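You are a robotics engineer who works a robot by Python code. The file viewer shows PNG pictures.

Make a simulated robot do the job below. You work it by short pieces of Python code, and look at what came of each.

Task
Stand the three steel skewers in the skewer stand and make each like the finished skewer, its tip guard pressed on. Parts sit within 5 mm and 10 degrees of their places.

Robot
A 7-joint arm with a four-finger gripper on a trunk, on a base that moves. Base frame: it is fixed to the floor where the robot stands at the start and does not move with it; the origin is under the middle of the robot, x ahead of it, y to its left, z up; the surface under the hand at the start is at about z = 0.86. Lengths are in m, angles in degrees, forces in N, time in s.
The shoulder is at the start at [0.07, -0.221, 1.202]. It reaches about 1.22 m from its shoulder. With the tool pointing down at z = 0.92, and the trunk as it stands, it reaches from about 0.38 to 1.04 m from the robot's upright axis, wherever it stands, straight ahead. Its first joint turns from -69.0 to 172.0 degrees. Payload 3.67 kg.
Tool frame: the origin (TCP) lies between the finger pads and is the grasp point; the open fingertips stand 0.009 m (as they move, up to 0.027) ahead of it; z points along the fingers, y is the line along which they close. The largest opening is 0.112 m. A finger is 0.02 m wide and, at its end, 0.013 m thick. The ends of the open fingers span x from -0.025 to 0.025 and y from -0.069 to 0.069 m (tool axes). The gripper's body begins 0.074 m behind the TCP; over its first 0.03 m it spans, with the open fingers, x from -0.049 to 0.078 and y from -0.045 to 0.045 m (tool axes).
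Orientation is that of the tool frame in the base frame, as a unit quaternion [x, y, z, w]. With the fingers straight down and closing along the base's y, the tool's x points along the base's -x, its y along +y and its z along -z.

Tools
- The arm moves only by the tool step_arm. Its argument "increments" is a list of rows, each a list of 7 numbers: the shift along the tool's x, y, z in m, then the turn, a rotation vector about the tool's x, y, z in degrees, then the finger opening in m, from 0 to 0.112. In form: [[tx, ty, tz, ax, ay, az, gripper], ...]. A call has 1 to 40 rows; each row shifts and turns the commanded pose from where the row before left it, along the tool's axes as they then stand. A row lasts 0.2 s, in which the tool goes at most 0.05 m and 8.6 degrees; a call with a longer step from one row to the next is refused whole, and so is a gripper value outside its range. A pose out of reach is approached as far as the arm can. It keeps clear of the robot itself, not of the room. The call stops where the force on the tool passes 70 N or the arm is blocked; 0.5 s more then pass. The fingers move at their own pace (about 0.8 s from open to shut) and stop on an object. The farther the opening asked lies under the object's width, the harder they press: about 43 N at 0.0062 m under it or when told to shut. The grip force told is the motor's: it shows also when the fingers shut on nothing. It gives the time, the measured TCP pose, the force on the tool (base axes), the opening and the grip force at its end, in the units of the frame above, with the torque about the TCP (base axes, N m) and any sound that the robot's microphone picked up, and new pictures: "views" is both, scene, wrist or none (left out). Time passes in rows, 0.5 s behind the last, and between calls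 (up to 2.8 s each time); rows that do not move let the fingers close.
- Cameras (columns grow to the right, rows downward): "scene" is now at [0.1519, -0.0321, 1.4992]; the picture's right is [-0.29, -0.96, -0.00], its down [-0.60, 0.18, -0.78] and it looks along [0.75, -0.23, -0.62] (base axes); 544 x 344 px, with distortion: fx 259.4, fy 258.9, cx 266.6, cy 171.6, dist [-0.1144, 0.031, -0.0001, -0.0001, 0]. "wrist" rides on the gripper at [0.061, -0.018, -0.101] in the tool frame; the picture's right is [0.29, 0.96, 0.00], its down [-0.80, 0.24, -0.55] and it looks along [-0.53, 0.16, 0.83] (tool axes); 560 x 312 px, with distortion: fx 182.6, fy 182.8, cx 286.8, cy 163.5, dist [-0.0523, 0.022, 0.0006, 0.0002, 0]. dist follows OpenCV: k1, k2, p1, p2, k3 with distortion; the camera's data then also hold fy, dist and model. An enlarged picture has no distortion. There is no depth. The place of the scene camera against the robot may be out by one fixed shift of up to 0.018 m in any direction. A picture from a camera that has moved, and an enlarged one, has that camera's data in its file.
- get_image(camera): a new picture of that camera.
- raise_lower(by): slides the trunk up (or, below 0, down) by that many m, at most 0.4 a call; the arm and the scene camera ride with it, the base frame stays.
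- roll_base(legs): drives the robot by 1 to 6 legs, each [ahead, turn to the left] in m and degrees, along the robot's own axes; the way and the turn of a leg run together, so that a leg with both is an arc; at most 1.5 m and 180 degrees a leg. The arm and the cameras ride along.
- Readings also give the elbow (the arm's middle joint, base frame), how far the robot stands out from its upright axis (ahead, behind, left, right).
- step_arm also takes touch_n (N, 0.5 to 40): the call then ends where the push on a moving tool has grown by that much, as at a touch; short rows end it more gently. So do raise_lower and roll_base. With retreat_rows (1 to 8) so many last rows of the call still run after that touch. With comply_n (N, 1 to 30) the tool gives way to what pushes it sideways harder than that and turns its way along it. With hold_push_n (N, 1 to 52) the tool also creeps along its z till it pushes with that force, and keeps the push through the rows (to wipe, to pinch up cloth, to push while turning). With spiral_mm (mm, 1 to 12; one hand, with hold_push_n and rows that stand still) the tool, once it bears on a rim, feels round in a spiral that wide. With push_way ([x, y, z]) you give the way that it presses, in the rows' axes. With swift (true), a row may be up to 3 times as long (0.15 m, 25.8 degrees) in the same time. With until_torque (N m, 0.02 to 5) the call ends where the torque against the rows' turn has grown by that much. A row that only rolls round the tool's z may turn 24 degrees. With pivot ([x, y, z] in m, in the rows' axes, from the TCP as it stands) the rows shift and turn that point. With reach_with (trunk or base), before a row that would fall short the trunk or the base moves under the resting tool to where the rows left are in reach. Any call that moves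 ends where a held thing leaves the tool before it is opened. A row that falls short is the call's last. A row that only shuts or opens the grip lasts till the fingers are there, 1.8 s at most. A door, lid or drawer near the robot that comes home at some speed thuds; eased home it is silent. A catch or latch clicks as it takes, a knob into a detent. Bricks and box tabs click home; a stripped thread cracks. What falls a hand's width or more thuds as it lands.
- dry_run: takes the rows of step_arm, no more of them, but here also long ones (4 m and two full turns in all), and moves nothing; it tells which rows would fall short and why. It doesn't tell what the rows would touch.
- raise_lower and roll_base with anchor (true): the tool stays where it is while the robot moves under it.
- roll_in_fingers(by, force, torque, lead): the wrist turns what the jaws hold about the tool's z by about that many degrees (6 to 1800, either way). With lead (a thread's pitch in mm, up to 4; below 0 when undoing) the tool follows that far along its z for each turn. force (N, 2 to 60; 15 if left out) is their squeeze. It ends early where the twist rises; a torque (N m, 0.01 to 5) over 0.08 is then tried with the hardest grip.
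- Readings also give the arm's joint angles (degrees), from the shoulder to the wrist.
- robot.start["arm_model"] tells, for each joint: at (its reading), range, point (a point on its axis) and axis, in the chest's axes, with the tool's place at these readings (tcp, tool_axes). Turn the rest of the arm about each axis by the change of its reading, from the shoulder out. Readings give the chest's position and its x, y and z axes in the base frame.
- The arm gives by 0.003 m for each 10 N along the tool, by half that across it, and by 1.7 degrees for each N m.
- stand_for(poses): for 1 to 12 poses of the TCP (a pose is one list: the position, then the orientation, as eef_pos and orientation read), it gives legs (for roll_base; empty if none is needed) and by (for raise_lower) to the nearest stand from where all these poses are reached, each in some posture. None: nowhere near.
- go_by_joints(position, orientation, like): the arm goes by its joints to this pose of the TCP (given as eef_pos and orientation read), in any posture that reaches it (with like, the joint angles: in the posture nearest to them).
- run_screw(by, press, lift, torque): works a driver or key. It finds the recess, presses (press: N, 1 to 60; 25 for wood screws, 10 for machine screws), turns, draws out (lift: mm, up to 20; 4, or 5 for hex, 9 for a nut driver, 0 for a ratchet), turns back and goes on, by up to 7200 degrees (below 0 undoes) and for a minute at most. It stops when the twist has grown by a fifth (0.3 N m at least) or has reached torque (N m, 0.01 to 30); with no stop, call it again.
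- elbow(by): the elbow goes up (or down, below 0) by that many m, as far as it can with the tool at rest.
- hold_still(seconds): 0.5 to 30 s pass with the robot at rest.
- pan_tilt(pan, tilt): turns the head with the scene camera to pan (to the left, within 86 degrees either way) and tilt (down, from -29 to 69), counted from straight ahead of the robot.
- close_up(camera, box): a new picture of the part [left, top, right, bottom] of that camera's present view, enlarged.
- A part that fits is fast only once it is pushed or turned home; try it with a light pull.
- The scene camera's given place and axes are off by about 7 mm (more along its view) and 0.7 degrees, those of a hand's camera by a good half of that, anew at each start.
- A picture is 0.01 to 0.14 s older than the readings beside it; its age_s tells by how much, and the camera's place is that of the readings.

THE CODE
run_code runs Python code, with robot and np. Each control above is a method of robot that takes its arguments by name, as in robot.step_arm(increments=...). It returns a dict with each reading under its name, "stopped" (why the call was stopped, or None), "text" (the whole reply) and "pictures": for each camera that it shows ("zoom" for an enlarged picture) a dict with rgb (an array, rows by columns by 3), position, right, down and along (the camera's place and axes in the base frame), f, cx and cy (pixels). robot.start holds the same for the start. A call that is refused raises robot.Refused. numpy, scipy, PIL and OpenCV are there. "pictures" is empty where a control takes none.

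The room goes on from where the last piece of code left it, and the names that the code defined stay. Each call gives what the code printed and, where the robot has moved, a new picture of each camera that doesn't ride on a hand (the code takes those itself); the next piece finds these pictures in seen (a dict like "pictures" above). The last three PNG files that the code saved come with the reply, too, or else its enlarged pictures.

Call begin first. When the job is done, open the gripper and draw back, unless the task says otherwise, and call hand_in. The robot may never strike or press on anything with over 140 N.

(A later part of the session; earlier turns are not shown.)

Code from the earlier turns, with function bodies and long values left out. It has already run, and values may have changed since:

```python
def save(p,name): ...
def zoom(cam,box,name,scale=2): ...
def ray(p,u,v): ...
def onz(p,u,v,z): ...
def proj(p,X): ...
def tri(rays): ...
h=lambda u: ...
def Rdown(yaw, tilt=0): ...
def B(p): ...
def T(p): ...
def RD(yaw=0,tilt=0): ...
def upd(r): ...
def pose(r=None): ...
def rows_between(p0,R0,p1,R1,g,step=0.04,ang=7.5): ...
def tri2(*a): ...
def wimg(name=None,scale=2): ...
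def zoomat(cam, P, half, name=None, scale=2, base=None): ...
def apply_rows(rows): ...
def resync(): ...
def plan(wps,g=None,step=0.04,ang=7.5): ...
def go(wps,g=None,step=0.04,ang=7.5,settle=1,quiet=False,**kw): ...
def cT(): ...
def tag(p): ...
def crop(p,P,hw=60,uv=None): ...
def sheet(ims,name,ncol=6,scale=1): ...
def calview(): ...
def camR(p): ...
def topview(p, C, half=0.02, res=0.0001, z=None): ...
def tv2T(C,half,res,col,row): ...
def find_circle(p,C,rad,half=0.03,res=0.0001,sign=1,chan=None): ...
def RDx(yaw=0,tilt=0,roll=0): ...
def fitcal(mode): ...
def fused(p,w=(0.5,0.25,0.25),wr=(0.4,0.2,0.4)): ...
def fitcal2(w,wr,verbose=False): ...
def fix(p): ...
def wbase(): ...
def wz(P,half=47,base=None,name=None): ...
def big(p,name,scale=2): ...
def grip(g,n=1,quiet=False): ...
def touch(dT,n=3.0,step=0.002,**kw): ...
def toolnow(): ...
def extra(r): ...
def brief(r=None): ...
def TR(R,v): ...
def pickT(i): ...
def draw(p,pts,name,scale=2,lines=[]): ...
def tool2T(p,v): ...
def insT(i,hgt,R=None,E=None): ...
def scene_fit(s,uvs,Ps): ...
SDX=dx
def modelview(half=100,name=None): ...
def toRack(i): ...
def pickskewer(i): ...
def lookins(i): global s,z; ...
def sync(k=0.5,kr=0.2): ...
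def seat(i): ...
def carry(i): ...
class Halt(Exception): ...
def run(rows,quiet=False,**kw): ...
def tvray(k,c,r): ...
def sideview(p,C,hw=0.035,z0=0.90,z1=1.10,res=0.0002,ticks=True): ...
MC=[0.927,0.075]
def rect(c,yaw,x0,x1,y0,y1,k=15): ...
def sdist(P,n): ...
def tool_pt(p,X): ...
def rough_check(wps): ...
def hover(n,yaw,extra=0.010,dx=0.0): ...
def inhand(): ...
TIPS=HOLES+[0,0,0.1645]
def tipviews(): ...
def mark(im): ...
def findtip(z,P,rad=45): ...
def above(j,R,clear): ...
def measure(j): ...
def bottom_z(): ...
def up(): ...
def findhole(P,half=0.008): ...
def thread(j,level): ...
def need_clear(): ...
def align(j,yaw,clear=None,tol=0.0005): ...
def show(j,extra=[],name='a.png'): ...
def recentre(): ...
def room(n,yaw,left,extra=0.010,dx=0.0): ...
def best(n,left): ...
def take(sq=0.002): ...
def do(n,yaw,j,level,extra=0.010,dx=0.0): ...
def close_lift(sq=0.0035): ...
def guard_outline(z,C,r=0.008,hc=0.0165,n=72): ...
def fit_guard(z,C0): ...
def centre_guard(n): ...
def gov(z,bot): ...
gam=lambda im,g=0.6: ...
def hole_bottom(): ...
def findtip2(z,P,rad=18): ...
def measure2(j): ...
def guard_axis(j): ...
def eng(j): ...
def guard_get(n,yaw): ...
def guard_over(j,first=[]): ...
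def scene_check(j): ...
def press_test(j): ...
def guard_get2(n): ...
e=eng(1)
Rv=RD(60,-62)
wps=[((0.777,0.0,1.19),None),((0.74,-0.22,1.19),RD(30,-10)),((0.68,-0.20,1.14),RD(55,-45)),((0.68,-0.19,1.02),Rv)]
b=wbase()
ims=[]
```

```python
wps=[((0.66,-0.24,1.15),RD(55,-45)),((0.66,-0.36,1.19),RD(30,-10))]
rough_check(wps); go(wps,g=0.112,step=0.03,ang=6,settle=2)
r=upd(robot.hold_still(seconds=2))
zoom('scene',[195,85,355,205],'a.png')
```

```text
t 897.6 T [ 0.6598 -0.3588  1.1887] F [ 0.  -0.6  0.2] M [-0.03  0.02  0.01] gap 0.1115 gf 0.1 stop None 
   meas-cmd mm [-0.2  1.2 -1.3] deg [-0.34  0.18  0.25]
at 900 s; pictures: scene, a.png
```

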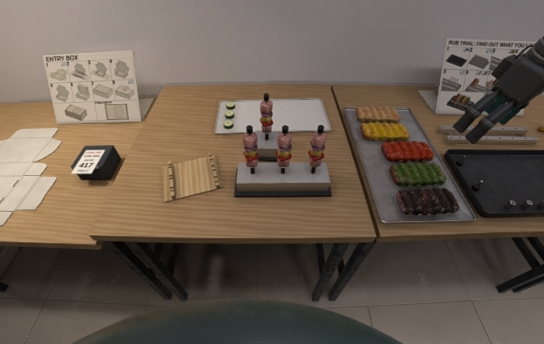

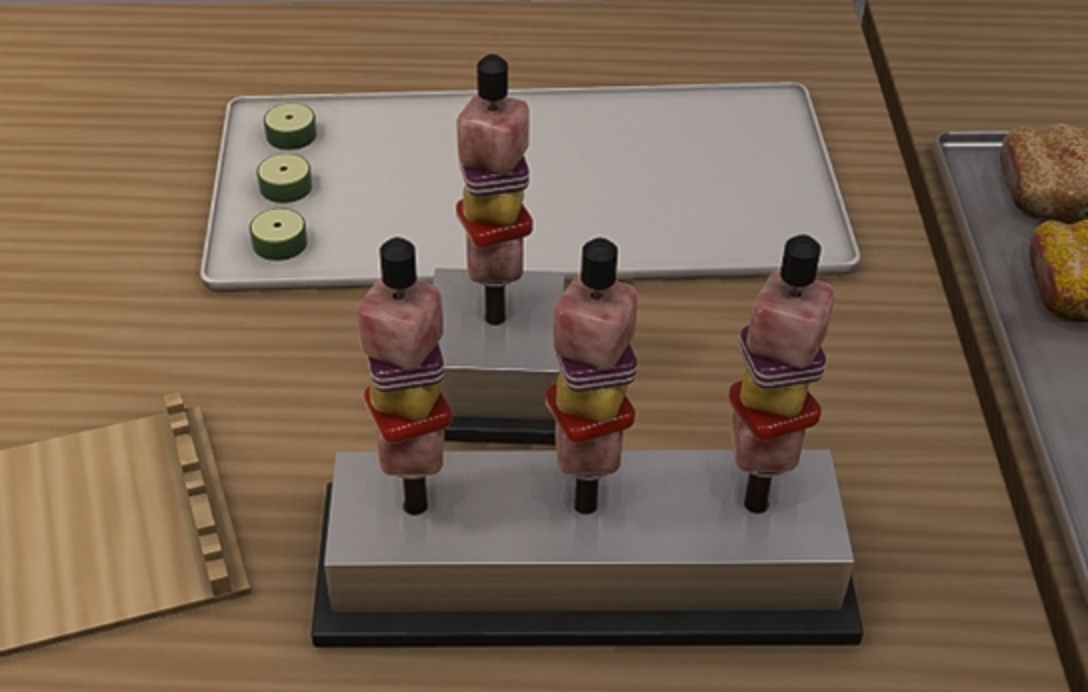

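```python
ims=[]
Cs=[MC]+[list(t[:2]) for t in TIPS]
zs=[]
for C in Cs:
    s=zoomat('scene',np.r_[C,1.01]-T(SDX),46,None); q=dict(s); q['position']=np.array(s['position'])+SDX; zs.append(q)
for C,q in zip(Cs,zs):
    n=400; im=topview(q,[C[0]-0.015,C[1],1.012],0.10,0.0002)[170:930,350:650]; ims.append(im)
sheet(ims,'a.png',4,0.9)
```

```text
at 900 s; pictures: a.png
```

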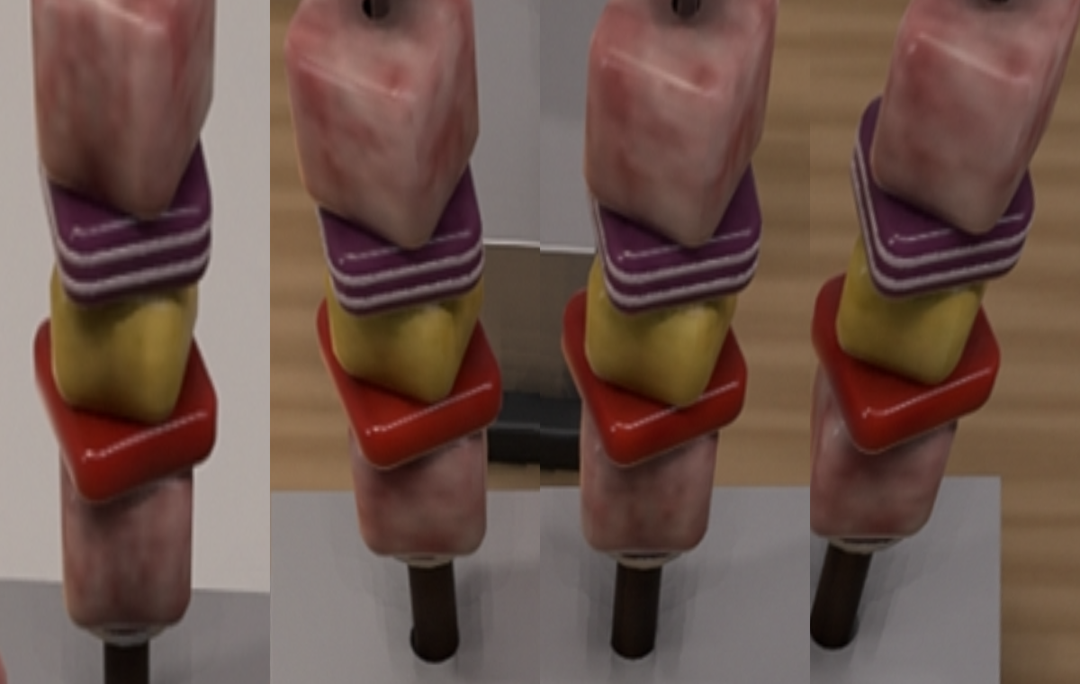

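Request:
hand_in()

```text
Handed in.
```

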